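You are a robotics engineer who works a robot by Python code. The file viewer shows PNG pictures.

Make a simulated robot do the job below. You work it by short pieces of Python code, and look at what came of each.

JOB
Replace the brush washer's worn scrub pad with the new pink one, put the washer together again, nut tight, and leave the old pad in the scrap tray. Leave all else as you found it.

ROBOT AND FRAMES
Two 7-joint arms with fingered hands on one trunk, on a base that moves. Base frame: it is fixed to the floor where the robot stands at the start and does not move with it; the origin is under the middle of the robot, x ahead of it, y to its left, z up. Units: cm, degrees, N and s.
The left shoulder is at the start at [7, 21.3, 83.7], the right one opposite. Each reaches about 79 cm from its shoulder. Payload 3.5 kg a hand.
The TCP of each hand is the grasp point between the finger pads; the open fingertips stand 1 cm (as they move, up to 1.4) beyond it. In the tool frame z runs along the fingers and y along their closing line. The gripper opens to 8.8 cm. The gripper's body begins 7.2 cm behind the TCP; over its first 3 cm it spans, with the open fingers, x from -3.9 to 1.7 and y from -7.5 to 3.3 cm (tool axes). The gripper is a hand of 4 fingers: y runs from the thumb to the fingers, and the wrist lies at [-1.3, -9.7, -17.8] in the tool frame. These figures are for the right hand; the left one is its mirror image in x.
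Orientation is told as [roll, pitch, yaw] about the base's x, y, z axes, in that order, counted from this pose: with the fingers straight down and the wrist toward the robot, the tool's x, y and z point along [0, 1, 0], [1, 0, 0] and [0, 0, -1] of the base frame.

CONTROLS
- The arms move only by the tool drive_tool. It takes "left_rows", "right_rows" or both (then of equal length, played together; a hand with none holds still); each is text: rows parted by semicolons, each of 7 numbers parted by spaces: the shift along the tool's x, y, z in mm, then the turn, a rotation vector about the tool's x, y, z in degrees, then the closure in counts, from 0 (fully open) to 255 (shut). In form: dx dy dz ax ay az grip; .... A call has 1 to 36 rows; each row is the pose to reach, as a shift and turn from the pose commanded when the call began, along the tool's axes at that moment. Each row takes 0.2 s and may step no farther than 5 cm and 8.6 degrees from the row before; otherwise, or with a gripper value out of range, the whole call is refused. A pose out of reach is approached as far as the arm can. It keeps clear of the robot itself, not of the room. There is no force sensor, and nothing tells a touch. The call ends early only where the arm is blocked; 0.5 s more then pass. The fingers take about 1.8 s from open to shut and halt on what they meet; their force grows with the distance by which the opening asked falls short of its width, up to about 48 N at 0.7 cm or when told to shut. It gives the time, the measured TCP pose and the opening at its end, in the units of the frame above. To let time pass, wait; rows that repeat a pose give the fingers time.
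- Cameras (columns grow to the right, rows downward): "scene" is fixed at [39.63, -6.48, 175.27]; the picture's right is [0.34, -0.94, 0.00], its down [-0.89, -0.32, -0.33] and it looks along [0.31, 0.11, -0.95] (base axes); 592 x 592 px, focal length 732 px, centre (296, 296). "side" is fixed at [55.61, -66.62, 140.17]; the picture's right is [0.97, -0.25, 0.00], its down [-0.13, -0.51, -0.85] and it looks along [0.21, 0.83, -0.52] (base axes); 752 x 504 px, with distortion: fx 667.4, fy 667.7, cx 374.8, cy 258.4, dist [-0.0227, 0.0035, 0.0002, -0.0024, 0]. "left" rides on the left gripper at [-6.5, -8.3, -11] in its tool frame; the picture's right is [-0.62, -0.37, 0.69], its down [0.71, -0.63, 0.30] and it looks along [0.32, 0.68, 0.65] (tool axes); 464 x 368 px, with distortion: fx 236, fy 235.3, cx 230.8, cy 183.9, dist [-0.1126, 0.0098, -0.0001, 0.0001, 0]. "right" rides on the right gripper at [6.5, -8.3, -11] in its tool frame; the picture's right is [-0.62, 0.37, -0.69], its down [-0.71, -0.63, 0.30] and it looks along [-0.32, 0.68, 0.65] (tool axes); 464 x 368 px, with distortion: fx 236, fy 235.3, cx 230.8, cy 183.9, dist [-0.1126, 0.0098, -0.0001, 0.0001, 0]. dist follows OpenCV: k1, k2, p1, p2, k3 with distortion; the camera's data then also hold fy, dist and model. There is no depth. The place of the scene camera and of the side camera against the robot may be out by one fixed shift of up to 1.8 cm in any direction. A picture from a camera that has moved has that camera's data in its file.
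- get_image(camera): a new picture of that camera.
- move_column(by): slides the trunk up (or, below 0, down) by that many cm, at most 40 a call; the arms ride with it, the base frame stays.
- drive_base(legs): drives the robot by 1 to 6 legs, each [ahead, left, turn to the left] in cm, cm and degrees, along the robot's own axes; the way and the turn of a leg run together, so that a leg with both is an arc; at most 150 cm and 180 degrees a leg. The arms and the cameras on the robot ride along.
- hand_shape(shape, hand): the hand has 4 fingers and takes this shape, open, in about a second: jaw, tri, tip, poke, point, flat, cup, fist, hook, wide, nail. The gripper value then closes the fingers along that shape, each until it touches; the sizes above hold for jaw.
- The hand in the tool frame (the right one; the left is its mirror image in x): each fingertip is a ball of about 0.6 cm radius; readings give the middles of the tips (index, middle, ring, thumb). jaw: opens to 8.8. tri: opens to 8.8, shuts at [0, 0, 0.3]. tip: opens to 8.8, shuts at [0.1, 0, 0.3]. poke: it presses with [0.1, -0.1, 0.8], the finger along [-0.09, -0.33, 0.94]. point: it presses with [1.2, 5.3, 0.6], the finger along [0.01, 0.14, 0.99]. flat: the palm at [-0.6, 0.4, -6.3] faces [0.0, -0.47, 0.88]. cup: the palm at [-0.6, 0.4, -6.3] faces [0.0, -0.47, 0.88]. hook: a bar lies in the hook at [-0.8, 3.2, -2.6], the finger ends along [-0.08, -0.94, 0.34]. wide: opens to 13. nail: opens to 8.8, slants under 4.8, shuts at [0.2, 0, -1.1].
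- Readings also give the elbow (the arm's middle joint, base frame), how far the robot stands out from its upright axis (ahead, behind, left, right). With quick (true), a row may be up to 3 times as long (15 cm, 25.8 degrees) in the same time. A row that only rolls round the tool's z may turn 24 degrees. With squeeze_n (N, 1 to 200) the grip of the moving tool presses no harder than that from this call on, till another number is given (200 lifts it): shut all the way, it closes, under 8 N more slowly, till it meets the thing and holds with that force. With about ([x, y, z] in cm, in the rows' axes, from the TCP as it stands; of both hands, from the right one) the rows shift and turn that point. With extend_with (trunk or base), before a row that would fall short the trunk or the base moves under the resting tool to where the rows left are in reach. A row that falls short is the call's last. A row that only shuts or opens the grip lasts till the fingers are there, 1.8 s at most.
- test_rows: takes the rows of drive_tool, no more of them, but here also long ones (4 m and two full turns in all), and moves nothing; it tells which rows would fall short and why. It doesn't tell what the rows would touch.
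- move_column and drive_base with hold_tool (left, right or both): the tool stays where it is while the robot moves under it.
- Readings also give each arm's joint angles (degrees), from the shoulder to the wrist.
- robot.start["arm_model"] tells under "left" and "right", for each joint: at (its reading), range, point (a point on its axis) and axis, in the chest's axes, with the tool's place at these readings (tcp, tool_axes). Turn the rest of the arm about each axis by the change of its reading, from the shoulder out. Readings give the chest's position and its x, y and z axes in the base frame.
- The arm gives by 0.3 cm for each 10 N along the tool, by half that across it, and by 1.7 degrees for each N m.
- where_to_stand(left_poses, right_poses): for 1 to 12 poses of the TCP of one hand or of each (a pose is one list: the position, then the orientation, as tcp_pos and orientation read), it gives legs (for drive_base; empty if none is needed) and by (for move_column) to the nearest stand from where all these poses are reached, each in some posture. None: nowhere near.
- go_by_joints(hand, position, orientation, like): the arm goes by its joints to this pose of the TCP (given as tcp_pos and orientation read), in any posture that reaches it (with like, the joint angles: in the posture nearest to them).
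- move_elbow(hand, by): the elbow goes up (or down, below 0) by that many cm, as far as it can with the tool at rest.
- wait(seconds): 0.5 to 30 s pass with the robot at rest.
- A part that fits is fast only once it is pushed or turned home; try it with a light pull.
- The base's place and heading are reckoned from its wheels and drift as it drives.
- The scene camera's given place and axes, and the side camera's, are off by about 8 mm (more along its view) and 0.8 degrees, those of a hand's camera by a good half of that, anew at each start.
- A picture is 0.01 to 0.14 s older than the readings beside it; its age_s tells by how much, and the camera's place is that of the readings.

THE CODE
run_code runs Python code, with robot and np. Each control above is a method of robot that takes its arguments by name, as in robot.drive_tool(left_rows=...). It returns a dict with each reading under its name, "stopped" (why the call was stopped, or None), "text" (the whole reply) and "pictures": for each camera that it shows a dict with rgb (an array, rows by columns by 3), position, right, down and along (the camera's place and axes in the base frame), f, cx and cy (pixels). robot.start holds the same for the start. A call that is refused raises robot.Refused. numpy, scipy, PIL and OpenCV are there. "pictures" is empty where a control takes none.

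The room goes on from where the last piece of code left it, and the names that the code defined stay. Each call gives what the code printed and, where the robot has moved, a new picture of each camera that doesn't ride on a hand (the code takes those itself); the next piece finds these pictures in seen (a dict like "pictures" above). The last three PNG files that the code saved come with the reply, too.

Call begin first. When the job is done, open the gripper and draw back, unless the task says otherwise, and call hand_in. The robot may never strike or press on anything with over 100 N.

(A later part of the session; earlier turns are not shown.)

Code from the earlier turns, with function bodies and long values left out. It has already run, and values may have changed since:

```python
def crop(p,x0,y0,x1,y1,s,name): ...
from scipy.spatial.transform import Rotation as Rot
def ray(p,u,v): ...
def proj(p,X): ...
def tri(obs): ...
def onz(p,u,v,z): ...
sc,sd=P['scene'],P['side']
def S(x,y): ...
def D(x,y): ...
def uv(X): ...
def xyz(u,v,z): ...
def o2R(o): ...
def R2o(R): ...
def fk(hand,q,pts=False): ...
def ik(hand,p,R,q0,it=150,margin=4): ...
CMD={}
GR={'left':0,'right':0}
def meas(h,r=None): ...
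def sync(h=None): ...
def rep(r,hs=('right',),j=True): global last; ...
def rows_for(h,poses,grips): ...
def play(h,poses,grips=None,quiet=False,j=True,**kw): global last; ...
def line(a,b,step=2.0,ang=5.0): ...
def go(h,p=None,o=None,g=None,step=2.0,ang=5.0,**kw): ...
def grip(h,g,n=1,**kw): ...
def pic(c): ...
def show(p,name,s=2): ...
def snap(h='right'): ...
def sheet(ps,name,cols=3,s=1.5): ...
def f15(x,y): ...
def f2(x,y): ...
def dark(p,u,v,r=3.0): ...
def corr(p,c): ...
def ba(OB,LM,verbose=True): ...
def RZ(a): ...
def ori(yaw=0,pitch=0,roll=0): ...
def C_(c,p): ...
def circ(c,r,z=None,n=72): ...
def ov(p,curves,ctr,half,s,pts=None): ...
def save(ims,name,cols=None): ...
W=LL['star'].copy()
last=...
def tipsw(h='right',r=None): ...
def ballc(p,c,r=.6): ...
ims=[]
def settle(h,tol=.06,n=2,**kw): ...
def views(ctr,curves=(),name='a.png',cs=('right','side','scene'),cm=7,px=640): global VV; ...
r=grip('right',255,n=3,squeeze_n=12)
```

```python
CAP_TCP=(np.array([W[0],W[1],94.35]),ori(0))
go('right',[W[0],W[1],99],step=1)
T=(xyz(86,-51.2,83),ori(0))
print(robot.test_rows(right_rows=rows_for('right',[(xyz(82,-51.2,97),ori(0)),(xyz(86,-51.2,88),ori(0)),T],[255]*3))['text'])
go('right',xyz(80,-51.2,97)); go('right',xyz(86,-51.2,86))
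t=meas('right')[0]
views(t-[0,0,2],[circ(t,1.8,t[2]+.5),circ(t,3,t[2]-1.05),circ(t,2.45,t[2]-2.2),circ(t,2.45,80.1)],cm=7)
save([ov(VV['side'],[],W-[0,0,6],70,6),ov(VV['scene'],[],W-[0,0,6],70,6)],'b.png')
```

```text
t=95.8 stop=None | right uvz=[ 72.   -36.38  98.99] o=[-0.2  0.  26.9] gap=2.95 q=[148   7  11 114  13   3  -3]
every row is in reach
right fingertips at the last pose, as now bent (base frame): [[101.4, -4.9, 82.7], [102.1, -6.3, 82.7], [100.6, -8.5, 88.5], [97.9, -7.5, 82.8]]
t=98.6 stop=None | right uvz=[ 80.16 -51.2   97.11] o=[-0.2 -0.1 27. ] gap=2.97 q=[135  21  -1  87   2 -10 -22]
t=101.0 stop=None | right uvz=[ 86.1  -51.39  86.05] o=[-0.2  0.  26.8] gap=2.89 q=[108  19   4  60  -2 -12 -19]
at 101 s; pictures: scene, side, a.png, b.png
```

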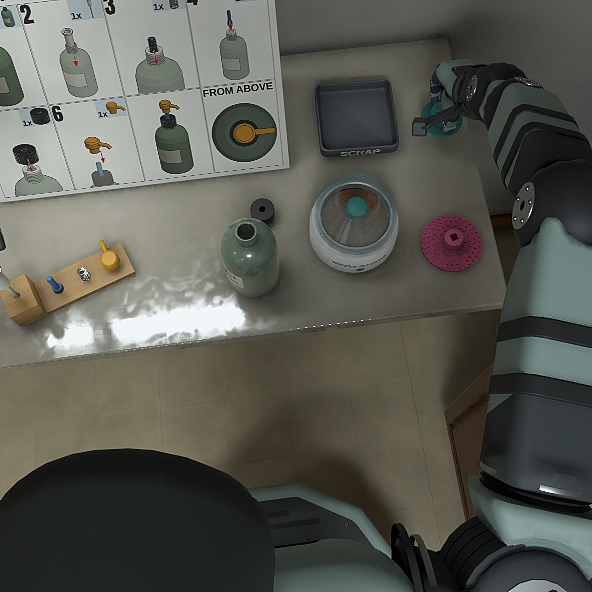

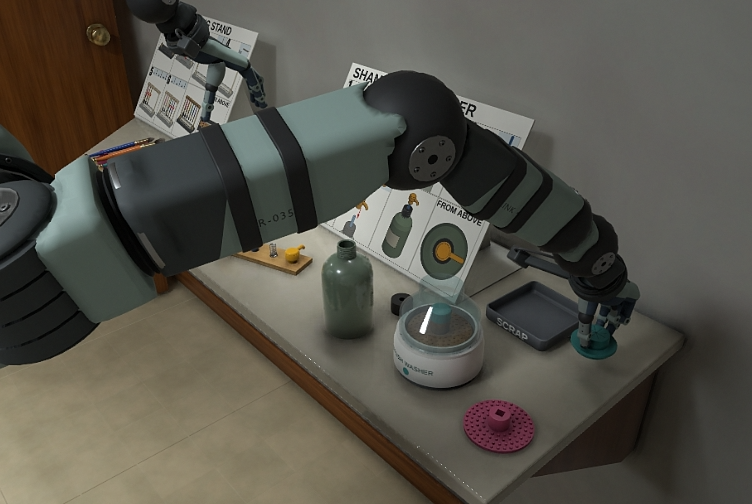

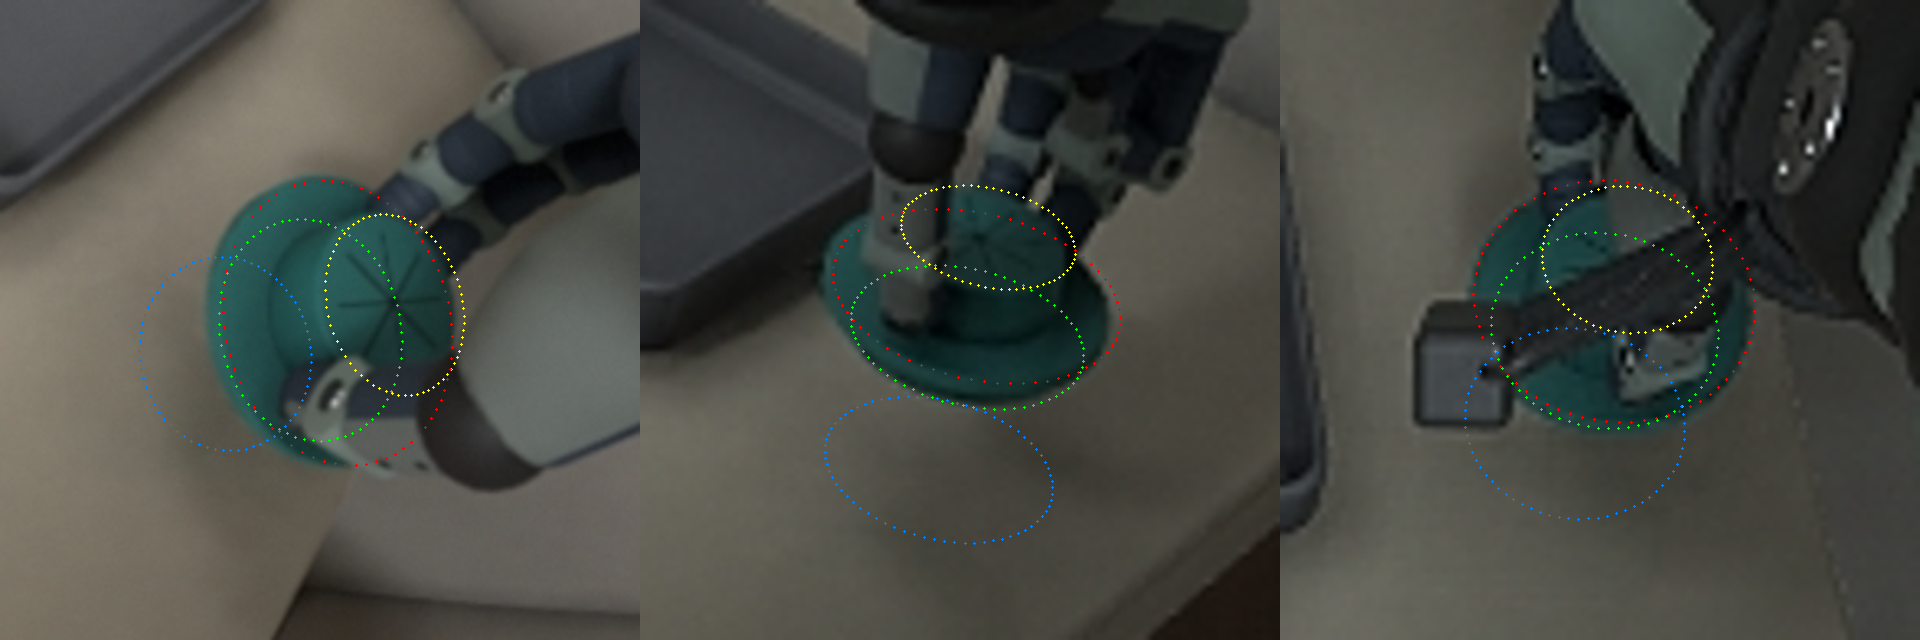

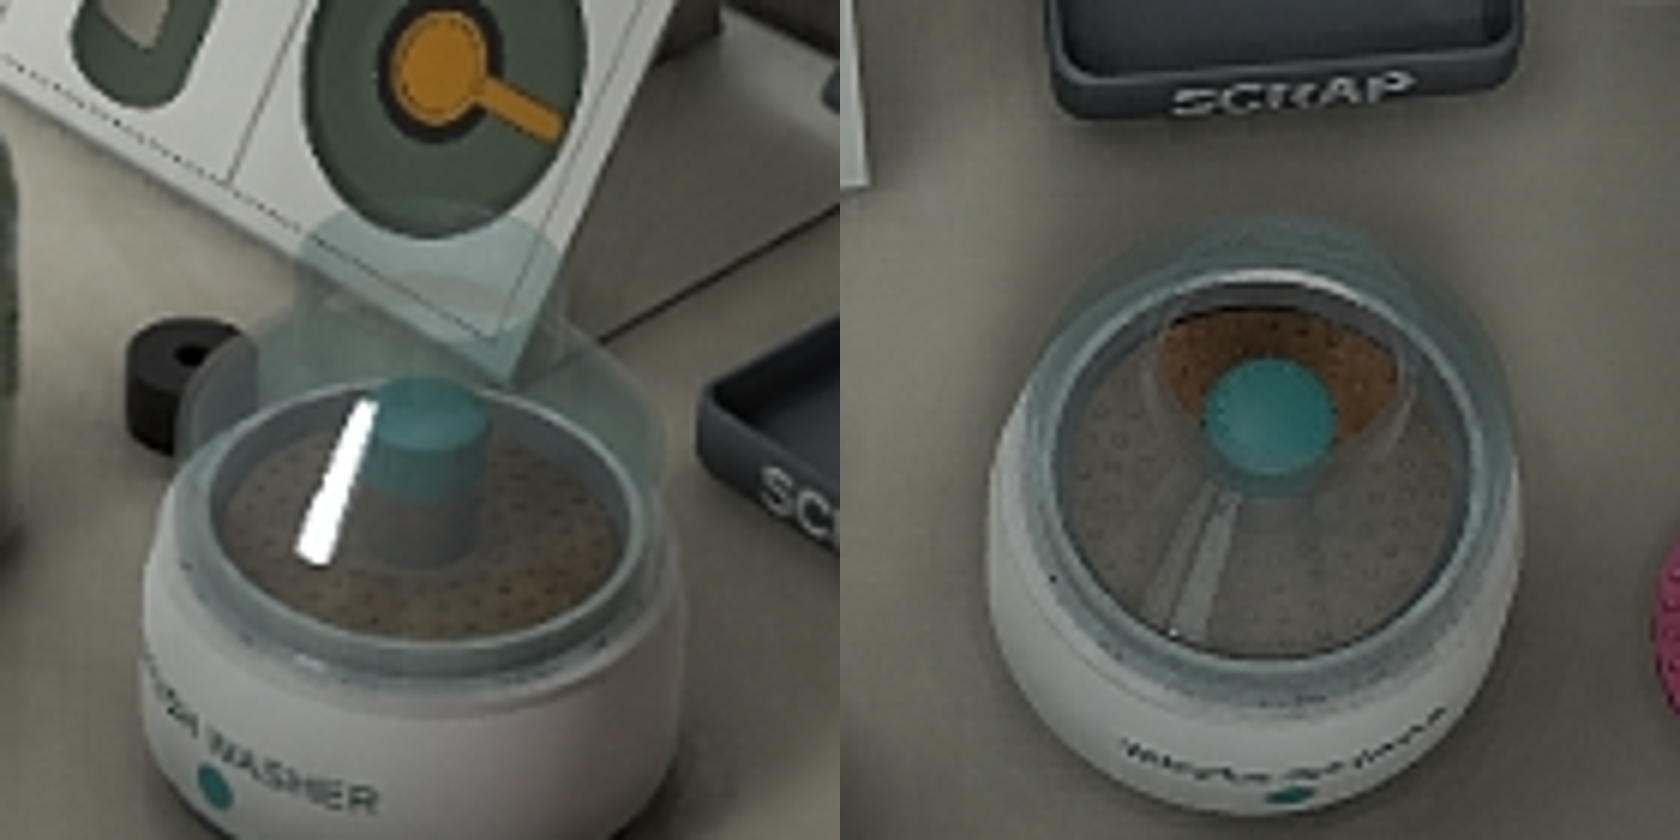

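```python
def starpos(p,guess):
    u,v=proj(p,guess)[0]; return dark(p,u,v,3)
def descend(h,zs,cam=None,fn=None):
    for z in zs:
        p=CMD[h][0].copy(); p[2]=z; r=go(h,p,step=.3,quiet=True); m=meas(h)
        print('cmd %.2f'%z,uv(m[0]),r[h+'_orientation'],r[h+'_finger_gap'],np.array(r[h+'_fingertips'])[[0,1,3]].ravel(),fn() if fn else '')
        if r['stopped']: break
go('right',xyz(86,-51.0,82.9),step=.8)
def f():
    p=C_('right',pic('right')); t,R=meas('right'); return np.array(starpos(p,t+R@np.array([0,-.15,-.45])))
descend('right',[82.6,82.4,82.2,82.05,81.9],fn=f)
t=meas('right')[0]
views(t-[0,0,1],[circ(t,2.45,80.0)],cm=6)
```

```text
t=102.4 stop=None | right uvz=[ 86.06 -51.01  82.9 ] o=[-0.1  0.  26.9] gap=2.89 q=[103  19   5  57  -3 -10 -19]
cmd 82.60 [ 86.11 -51.1   82.5 ] [-0.1, 0.0, 26.9] 2.89 [ 0.68  1.91  0.33 -0.69  1.89  0.41  0.04 -2.4   0.22] [217.22 221.72]
cmd 82.40 [ 86.2  -51.07  82.29] [-0.3, 0.1, 27.0] 2.87 [ 0.68  1.91  0.33 -0.77  1.95  0.48  0.04 -2.4   0.22] [217.25 221.68]
cmd 82.20 [ 86.17 -51.06  82.25] [-0.2, 0.0, 26.9] 2.89 [ 0.68  1.91  0.33 -0.77  1.95  0.48  0.04 -2.4   0.22] [217.34 221.64]
cmd 82.05 [ 86.19 -51.04  82.25] [-0.2, -0.1, 26.9] 2.9 [ 0.68  1.91  0.33 -0.77  1.82  0.46  0.04 -2.4   0.22] [217.73 221.67]
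cmd 81.90 [ 86.23 -51.03  82.22] [-0.2, -0.1, 26.9] 2.92 [ 0.73  1.77  0.26 -0.84  1.8   0.29  0.04 -2.4   0.22] [217.91 222.05]
at 105 s; pictures: scene, side, a.png
```

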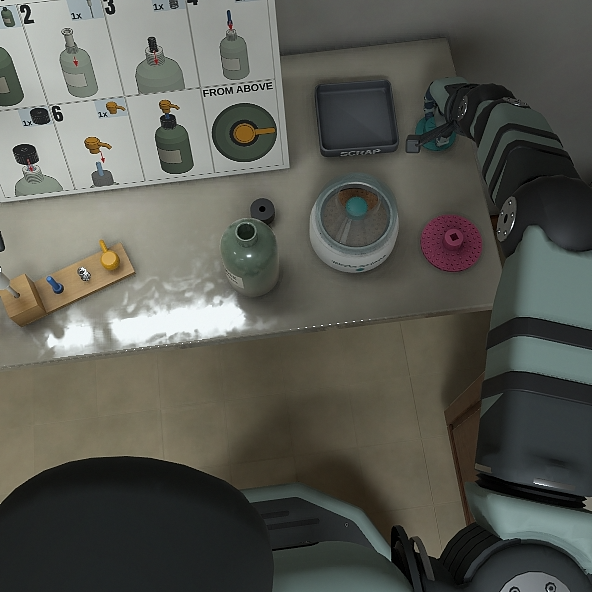

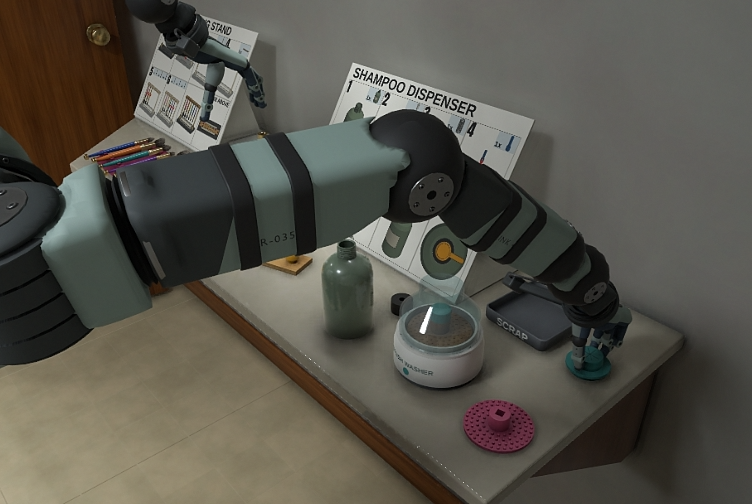

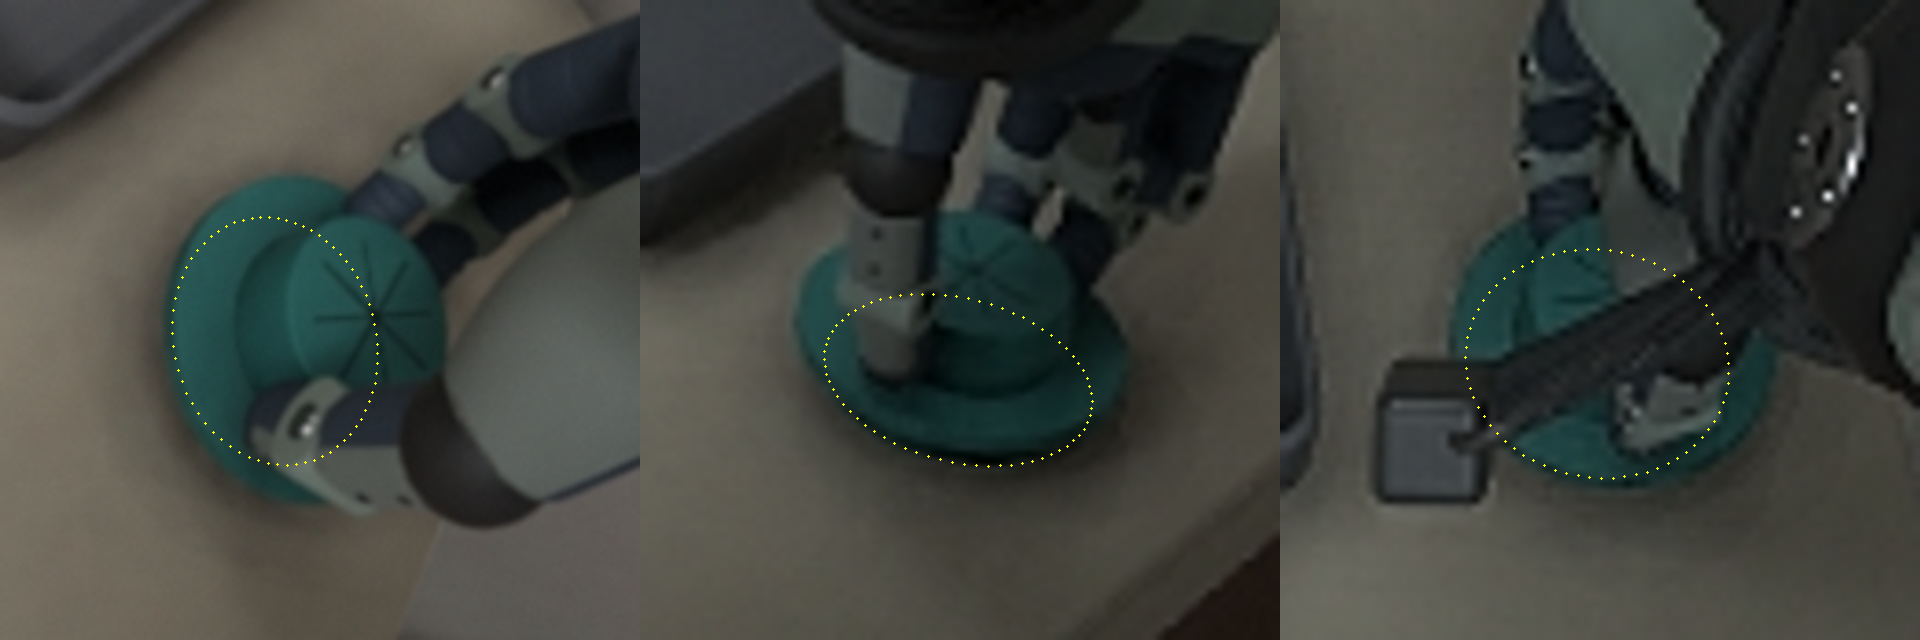

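```python
descend('right',[82.3])
CAP_PUT=meas('right')
grip('right',80,n=2)
go('right',CMD['right'][0]+[0,0,4],step=1)
go('right',xyz(80,-48,98)); go('right',xyz(69,-45,97),ori(0))
cv=[circ(W,2.7,93.0),circ(W,2.7,91.5),circ(W,5.3,88.2),circ(W,5.3,85.6),circ(W,1.3,89.5)]
views(W-[0,0,5.5],cv,cm=7.5)
```

```text
cmd 82.30 [ 86.2  -51.03  82.28] [-0.2, -0.1, 26.9] 2.86 [ 0.68  1.93  0.32 -0.78  1.81  0.4  -0.03 -2.43  0.19] 
t=106.7 stop=None | right uvz=[ 86.15 -51.15  82.33] o=[-0.1  0.  26.8] gap=6.13 q=[102  19   5  56  -3 -10 -19]
t=108.0 stop=None | right uvz=[ 86.07 -51.15  86.32] o=[-0.1 -0.1 26.8] gap=6.13 q=[109  19   4  61  -2 -12 -19]
t=110.0 stop=None | right uvz=[ 80.15 -48.03  98.06] o=[-0.1  0.  26.8] gap=6.13 q=[136  17   0  89   3 -10 -18]
t=111.6 stop=None | right uvz=[ 69.22 -45.06  97.11] o=[-0.1 -0.1 26.8] gap=6.13 q=[150  19  -1 120   6   8 -18]
at 112 s; pictures: scene, side, a.png
```

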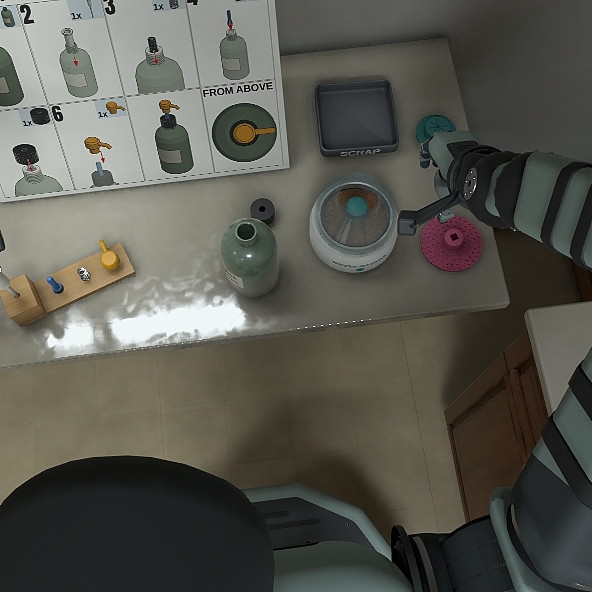

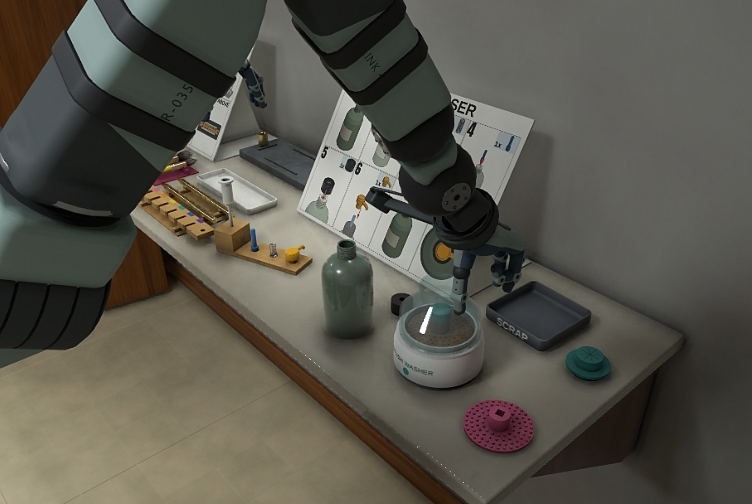

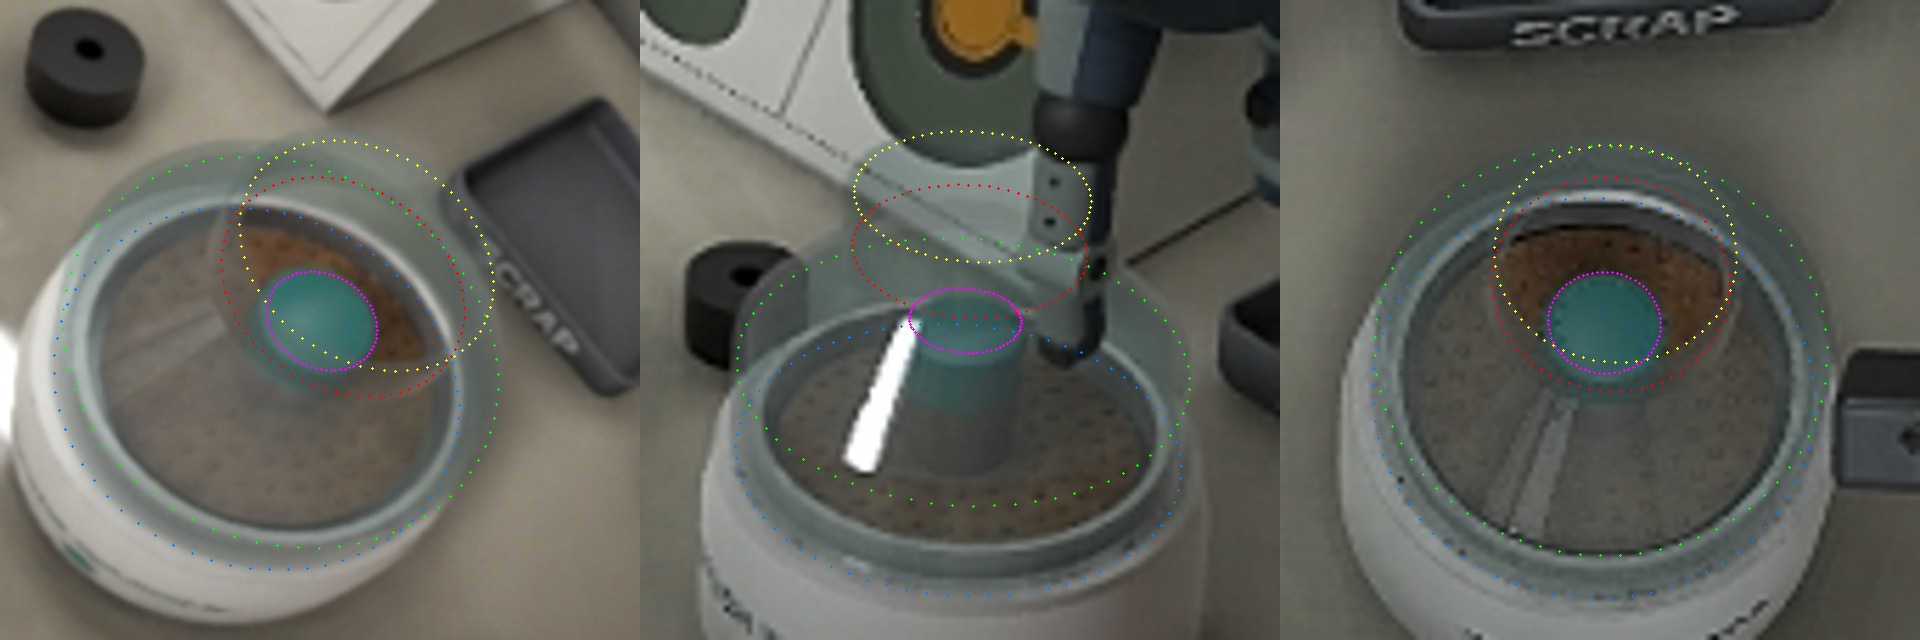

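```python
go('right',[W[0],W[1],97],ori(0),g=0); grip('right',0,n=2,quiet=True)
go('right',[W[0],W[1],92.3],step=1)
r=grip('right',255,n=3,squeeze_n=12); print(r['right_fingertips'])
DOME_TCP=meas('right')
b4=C_('side',pic('side'))
go('right',CMD['right'][0]+[0,0,.6],step=.2); print(last['right_fingertips'])
views(W-[0,0,7],cm=9)
save([ov(b4,[],W-[0,0,7],70,6),ov(VV['side'],[],W-[0,0,7],70,6)],'b.png')
```

```text
t=113.2 stop=None | right uvz=[ 71.89 -36.33  97.04] o=[-0.1  0.  26.8] gap=8.77 q=[145   7  11 114  12   6  -2]
t=115.1 stop=None | right uvz=[ 71.96 -36.34  92.47] o=[-0.1  0.  27.1] gap=8.77 q=[138   7  10 114  12  13  -2]
t=117.6 stop=None | right uvz=[ 71.98 -36.38  92.48] o=[-0.3  0.  26.9] gap=5.08 q=[138   7  10 113  12  13  -2]
[[0.76, 3.08, 0.32], [-0.63, 3.14, 0.32], [-2.13, -0.58, -5.17], [-0.03, -3.3, 0.28]]
t=118.7 stop=None | right uvz=[ 72.06 -36.28  92.95] o=[-0.2  0.  27. ] gap=5.15 q=[138   7  10 114  12  12  -2]
[[0.63, 3.15, 0.44], [-0.79, 3.05, 0.46], [-2.07, -0.45, -5.49], [-0.03, -3.3, 0.28]]
at 119 s; pictures: scene, side, a.png, b.png
```

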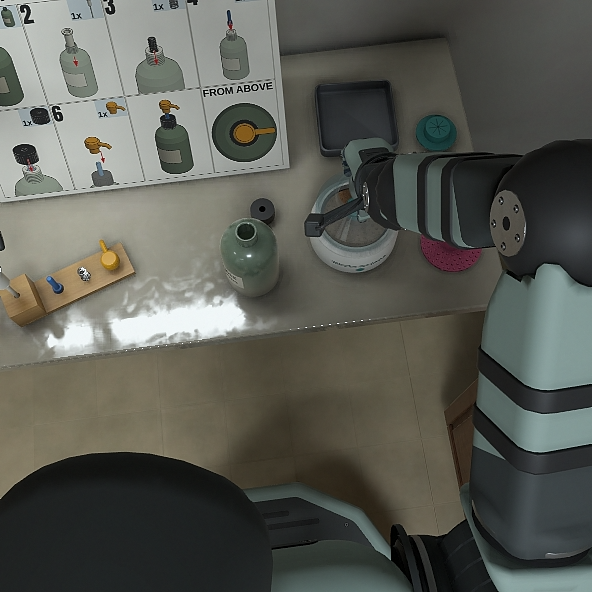

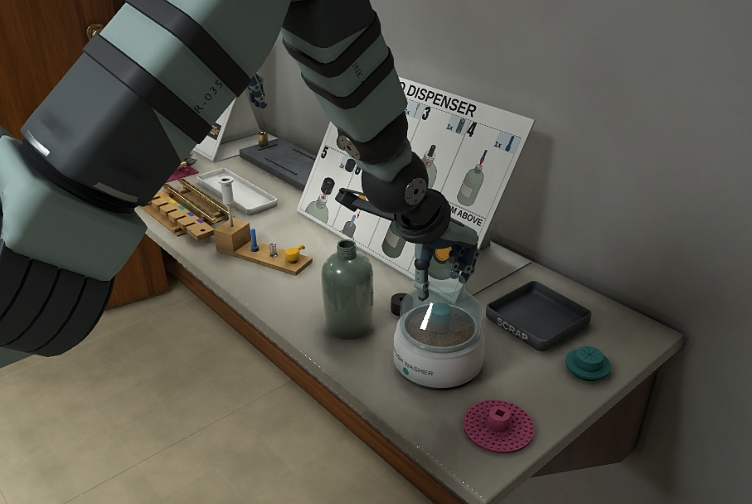

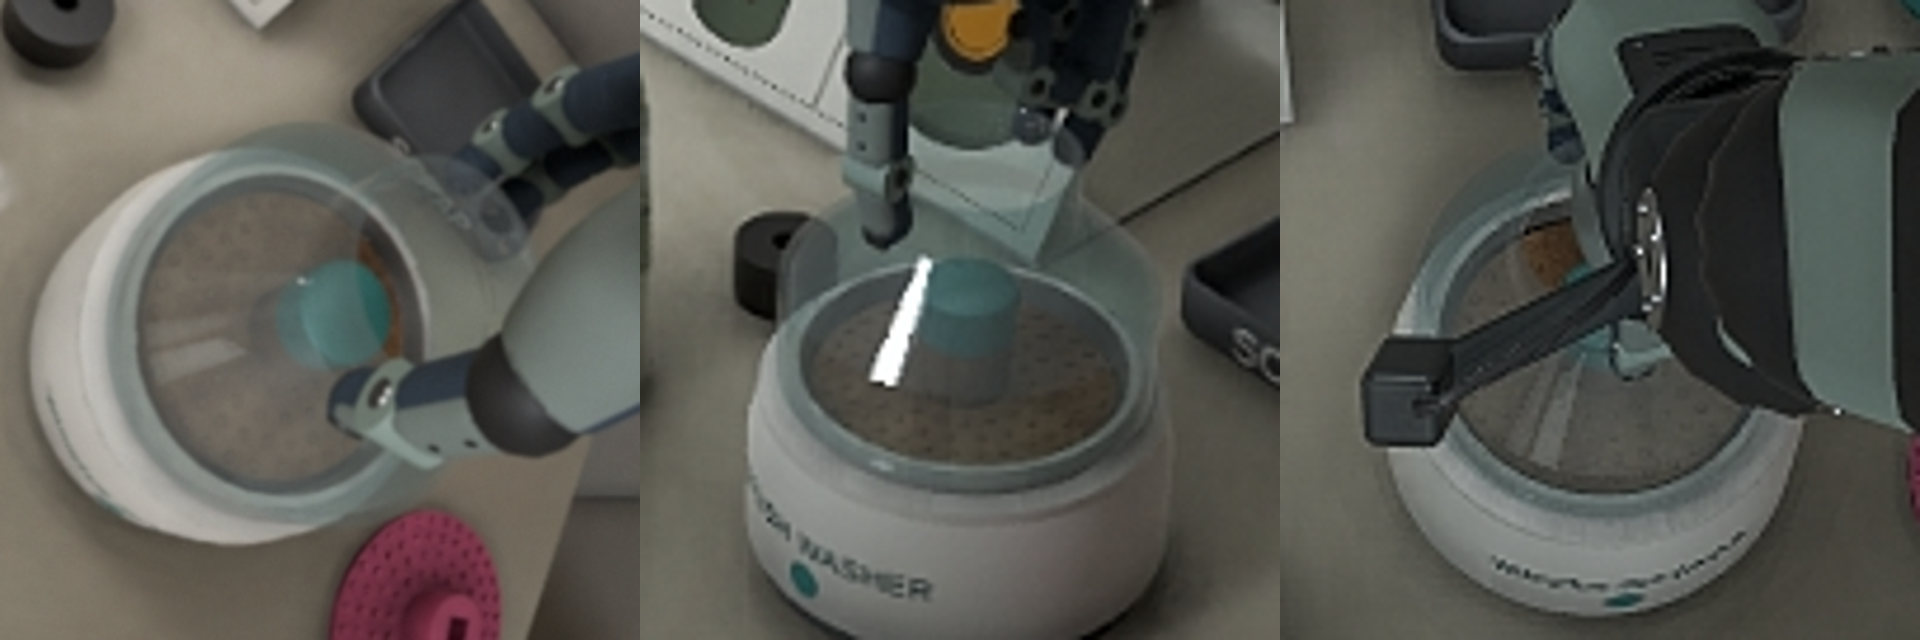

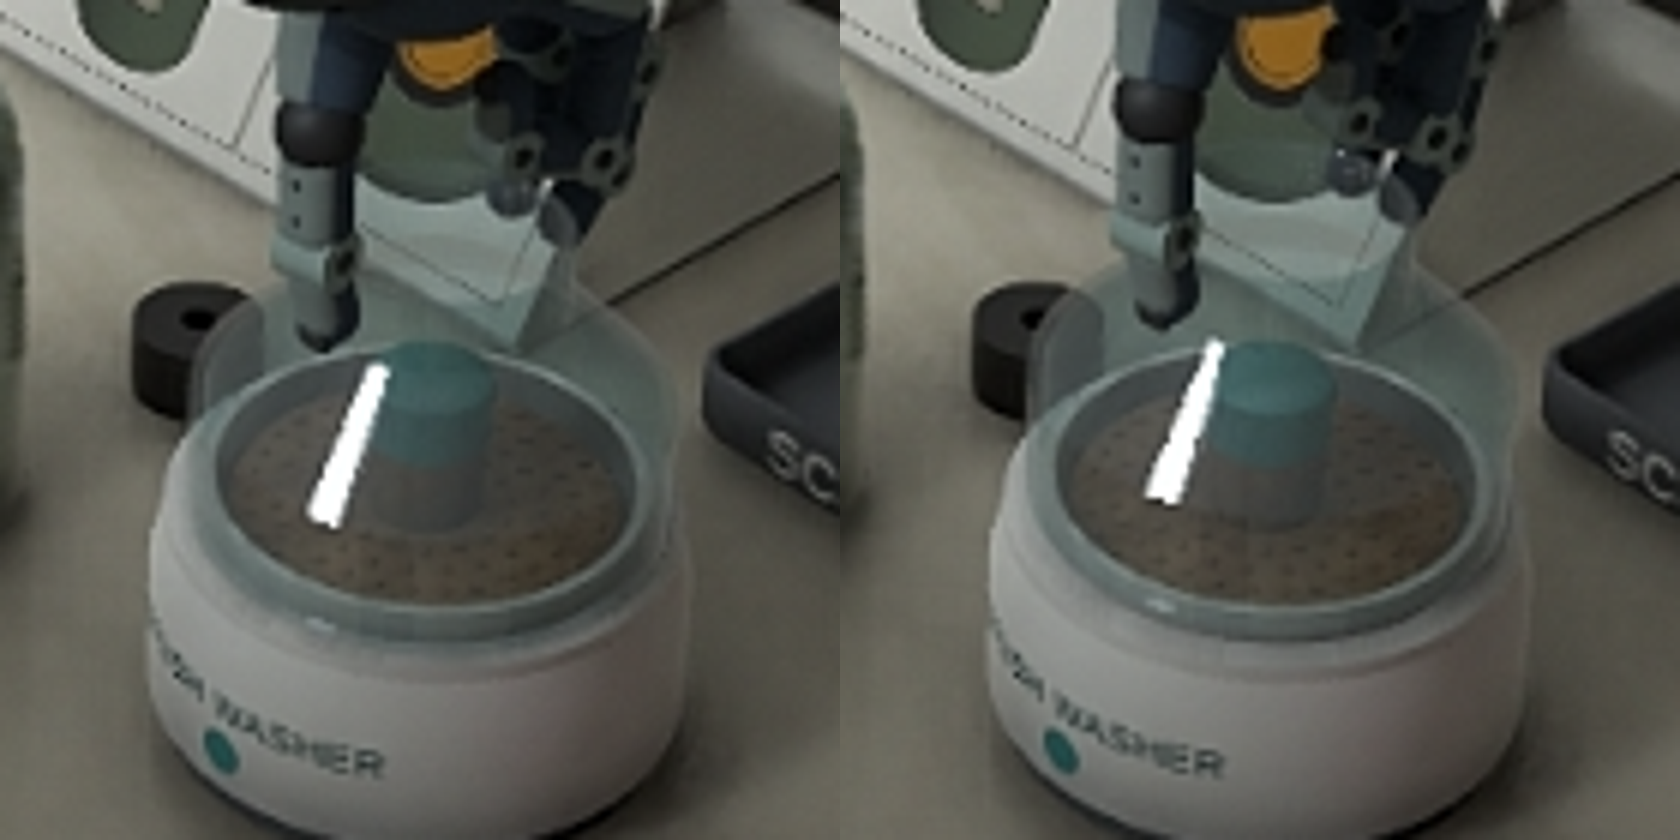

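```python
go('right',CMD['right'][0]+[0,0,1.5],step=.4); go('right',[W[0],W[1],104],step=1.2)
scc=C_('scene',sc)
for n,px,z in [('wood FR',(135,276),80.1),('wood FL',(55,309),80.1),('wood BR',(122,243),81),('edge',(150,350),80),('bottle base',(254,270),80.1),('bottle top',(246,230),94.2),('trayfl',(321,150),82.3),('trayfr',(398,148),82.3),('traybl',(316,84),82.3),('traybr',(390,79),82.3)]:
    print(n,uv(onz(scc,*px,z)))
DB=xyz(66.5,-11.8,80.1)
print(robot.test_rows(right_rows=rows_for('right',[(DB+[0,0,23],ori(15)),(DB+[0,0,7],ori(15))],[255]*2))['text'])
views(W-[0,0,7],cm=9)
save([ov(scc,[circ(DB,5.4),circ(DB,5.4,83)],DB,110,4)],'b.png')
```

```text
t=120.0 stop=None | right uvz=[ 72.02 -36.43  94.41] o=[-0.2 -0.1 27. ] gap=5.15 q=[141   7  10 114  12  10  -2]
t=122.1 stop=None | right uvz=[ 71.86 -36.44 104.1 ] o=[-0.2  0.  27. ] gap=5.15 q=[155   8  11 113  13  -6  -3]
wood FR [69.76 -5.42 80.1 ]
wood FL [66.42  5.81 80.1 ]
wood BR [74.61 -4.09 81.  ]
edge [58.83 -6.74 80.  ]
bottle base [ 68.36 -21.99  80.1 ]
bottle top [ 68.12 -21.87  94.2 ]
trayfl [ 84.68 -33.81  82.3 ]
trayfr [ 83.45 -44.91  82.3 ]
traybl [ 95.93 -34.71  82.3 ]
traybr [ 95.25 -45.84  82.3 ]
every row is in reach
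right fingertips at the last pose, as now bent (base frame): [[66.6, 22.5, 86.8], [67.6, 21.5, 86.7], [66.0, 18.1, 92.6], [62.3, 17.7, 86.8]]
at 122 s; pictures: scene, side, a.png, b.png
```

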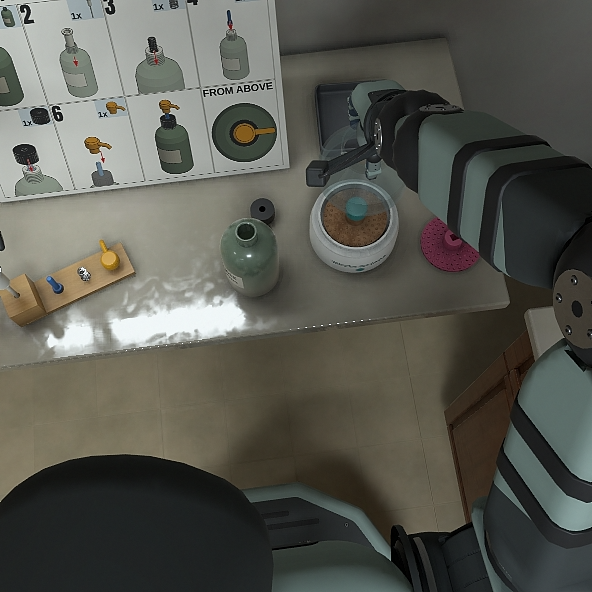

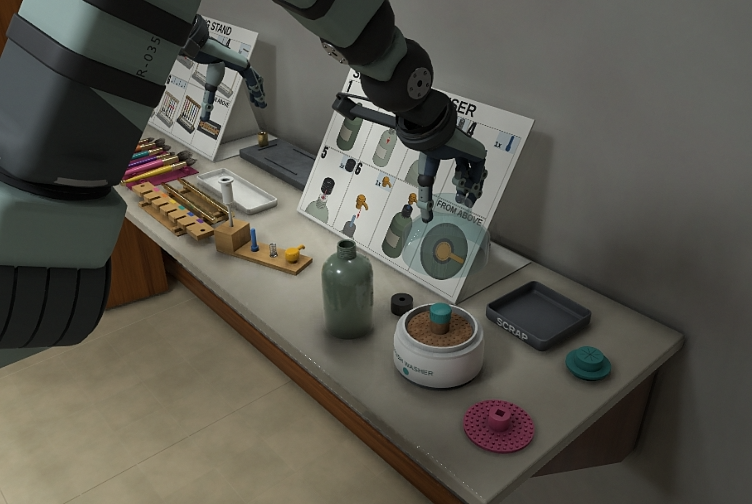

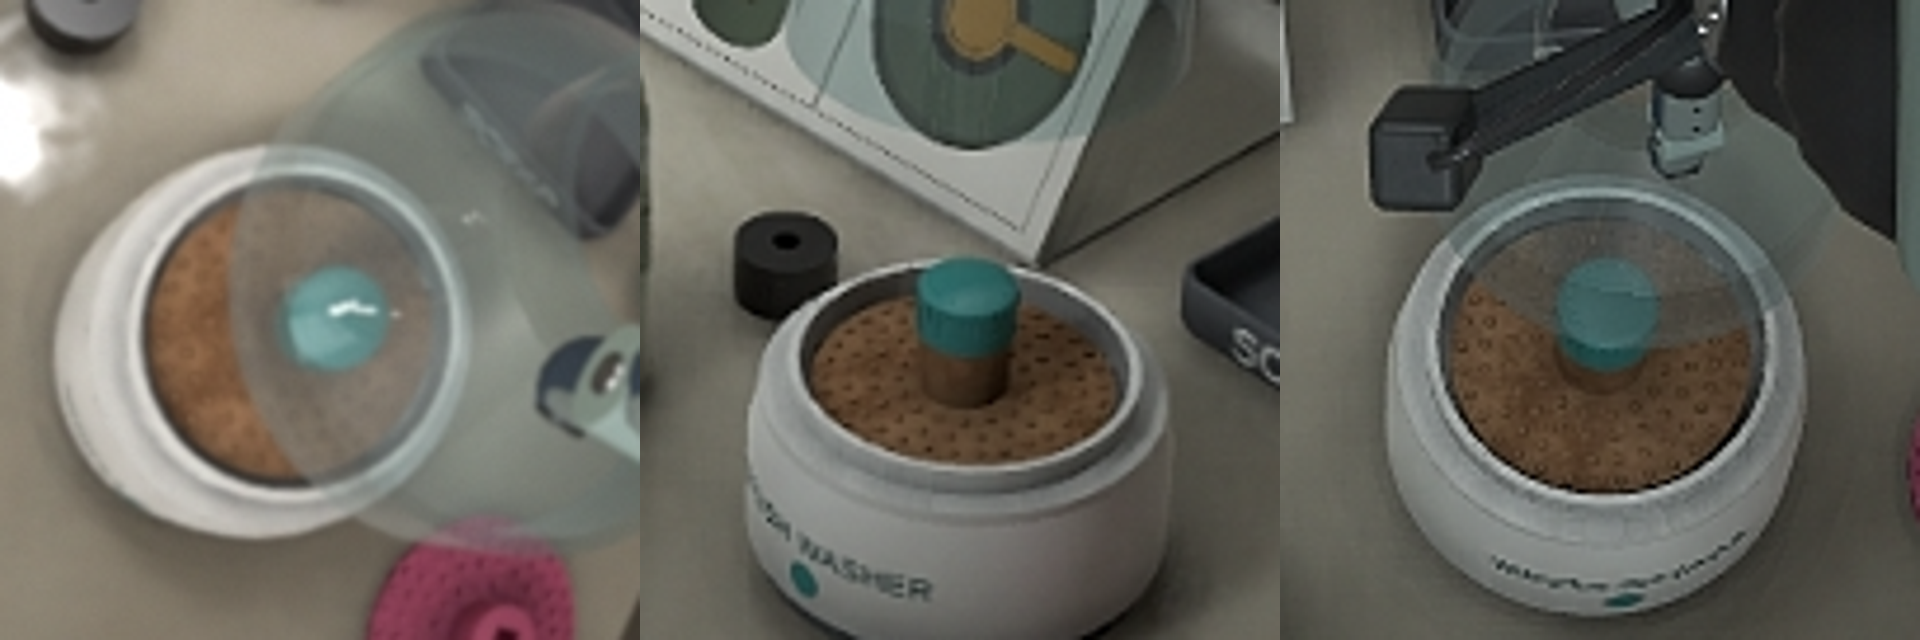

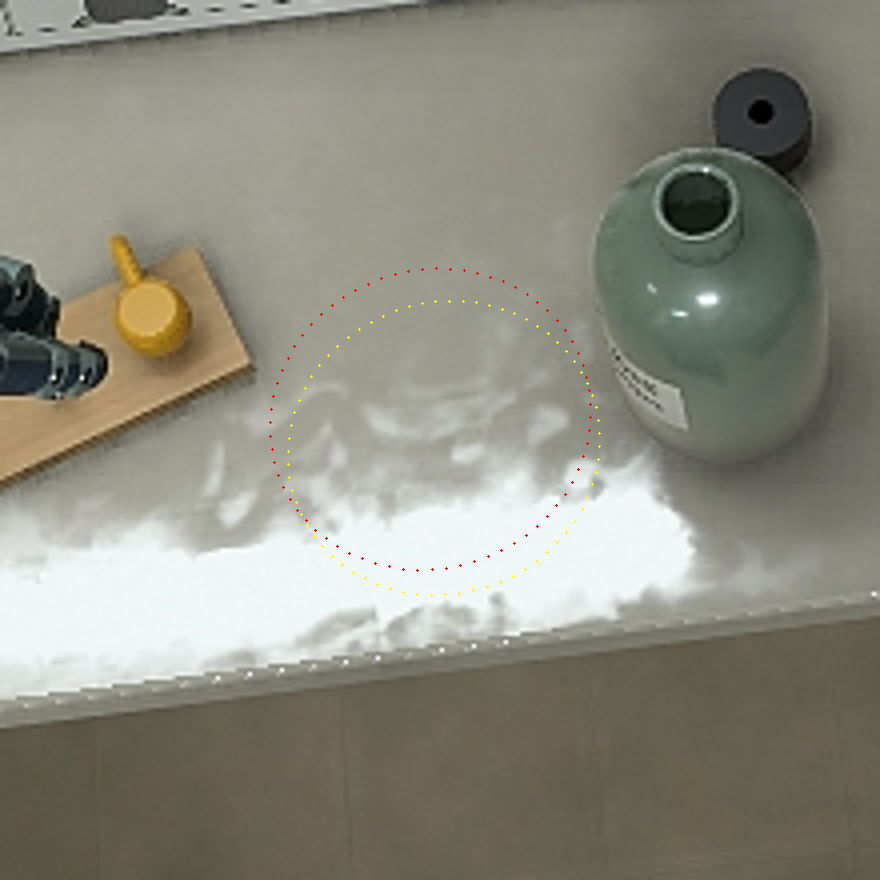

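```python
sync('left'); go('left',xyz(66,14,108),ori(0))
DB=xyz(75.3,-13,80.1)
print(robot.test_rows(right_rows=rows_for('right',[(DB+[0,0,24],ori(0)),(DB+[0,0,7],ori(0))],[255]*2))['text'])
go('right',DB+[0,0,24],ori(0),step=1.5)
go('right',DB+[0,0,9],step=1.5)
t=meas('right')[0]
views(DB+[0,0,4],[circ(t,5.4,t[2]-7),circ(t,5.4,80.1)],cm=11)
```

```text
t=124.1 stop=None | left uvz=[ 65.96  13.96 108.13] o=[-0.1 -0.1 26.8] gap=8.78 q=[170  52  22 119  50  -7 -35]
every row is in reach
right fingertips at the last pose, as now bent (base frame): [[75.6, 24.8, 86.8], [76.3, 23.6, 86.8], [73.9, 20.8, 92.7], [70.2, 21.3, 86.9]]
t=129.1 stop=None | right uvz=[ 75.5  -13.04 104.17] o=[ 0.2 -0.1 26.8] gap=5.1 q=[134 -11  48  80  48 -14   3]
t=131.5 stop=None | right uvz=[ 75.51 -13.08  89.18] o=[ 0.2 -0.2 26.8] gap=5.1 q=[115 -14  43  79  45   4   6]
at 131 s; pictures: scene, side, a.png
```

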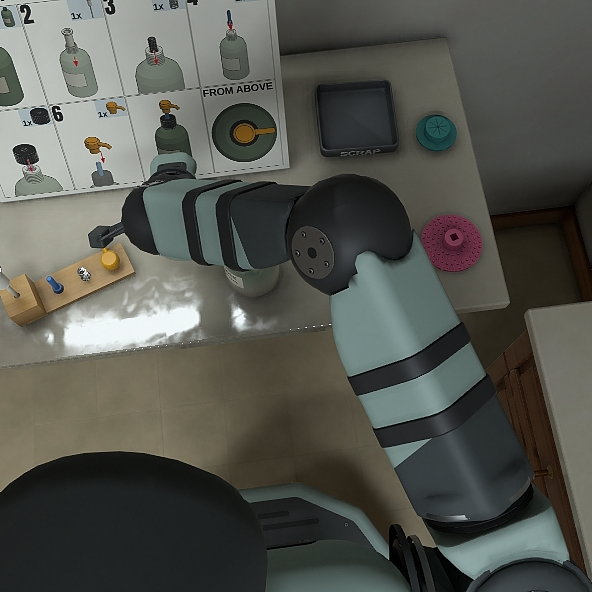

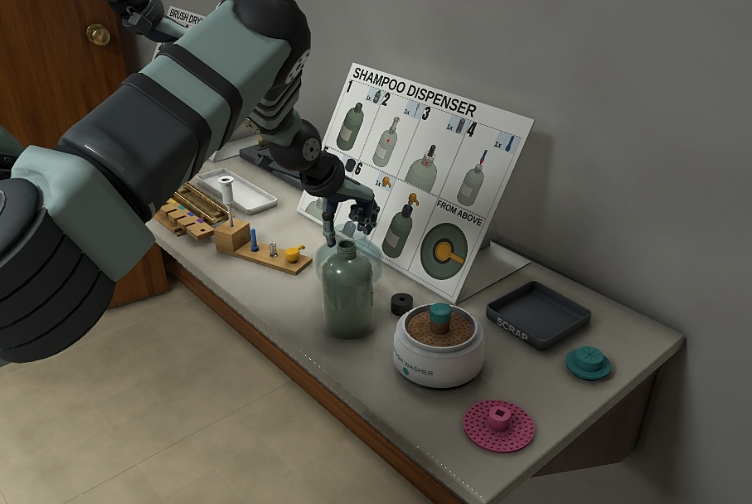

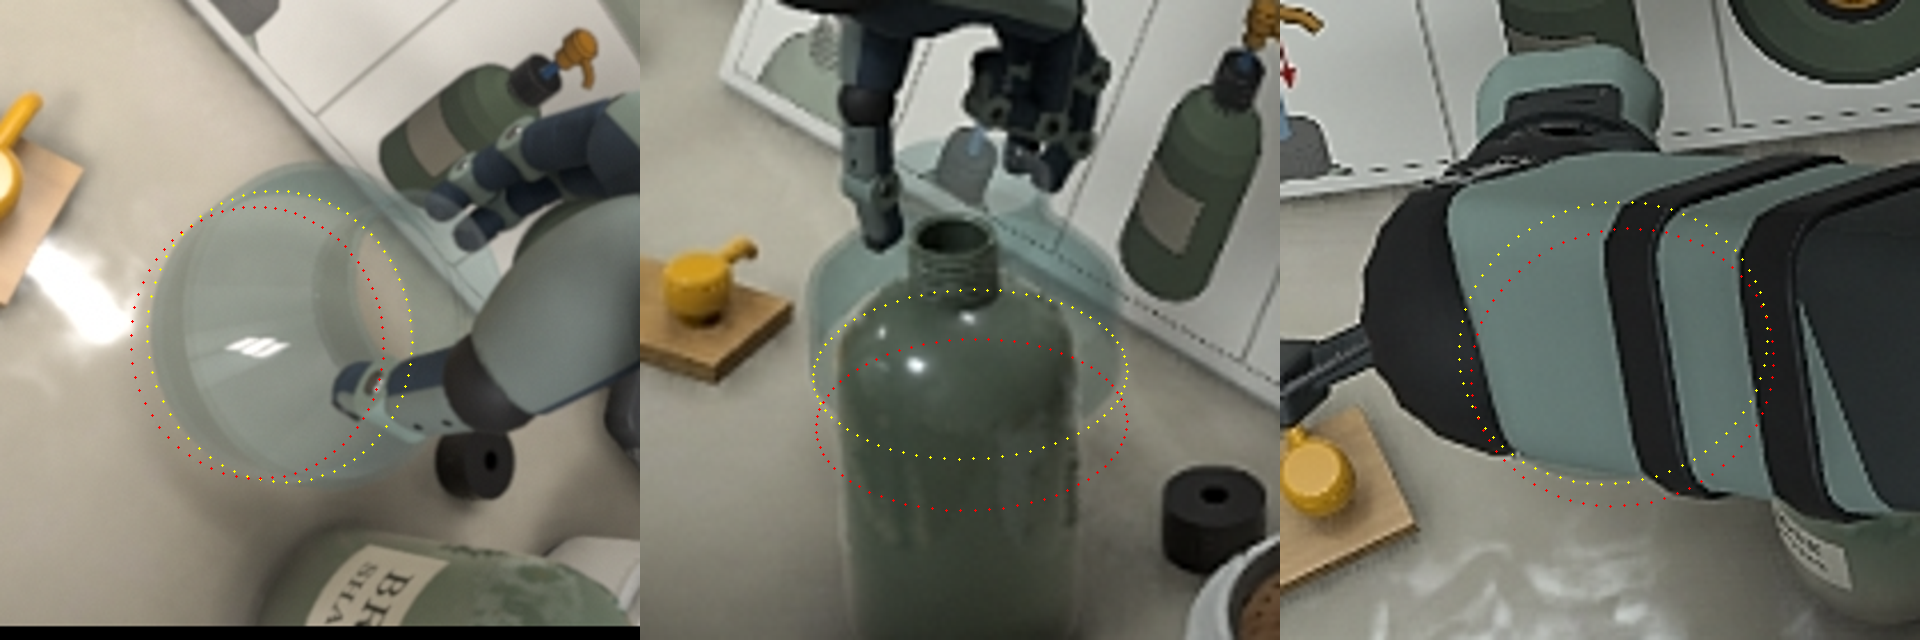

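```python
def touch(h,z0,zmin,dz=.15,lag=.2):
    p=CMD[h][0].copy(); p[2]=z0; go(h,p,step=.5,quiet=True); off=meas(h)[0][2]-z0; z=z0; print('start off %.2f'%off)
    while z-dz>=zmin-1e-6:
        z-=dz; p=CMD[h][0].copy(); p[2]=z; r=go(h,p,quiet=True); m=meas(h)
        print('cmd %.2f'%z,uv(m[0]),r[h+'_orientation'],r[h+'_finger_gap'],'lag %.2f'%(m[0][2]-z-off))
        if r['stopped'] or m[0][2]-z-off>lag: break
    return meas(h)[0][2]-off
zc=touch('right',87.7,86.4); print(zc)
views(DB+[0,0,4],[circ(t,5.4,80.1)],cm=9)
```

```text
start off 0.05
cmd 87.55 [ 75.55 -13.    87.69] [0.2, -0.1, 26.8] 5.1 lag 0.09
cmd 87.40 [ 75.47 -13.04  87.5 ] [0.2, -0.1, 26.8] 5.1 lag 0.05
cmd 87.25 [ 75.56 -13.04  87.38] [0.2, -0.2, 26.8] 5.1 lag 0.08
cmd 87.10 [ 75.54 -13.04  87.21] [0.2, -0.1, 26.8] 5.1 lag 0.06
cmd 86.95 [ 75.52 -13.09  87.06] [0.2, -0.1, 26.8] 5.1 lag 0.06
cmd 86.80 [ 75.62 -12.97  86.92] [0.2, -0.2, 26.8] 5.1 lag 0.07
cmd 86.65 [ 75.59 -13.06  86.83] [0.2, -0.1, 27.0] 5.1 lag 0.13
cmd 86.50 [ 75.59 -13.09  86.8 ] [0.2, -0.1, 26.9] 5.09 lag 0.25
86.75
at 137 s; pictures: scene, side, a.png
```

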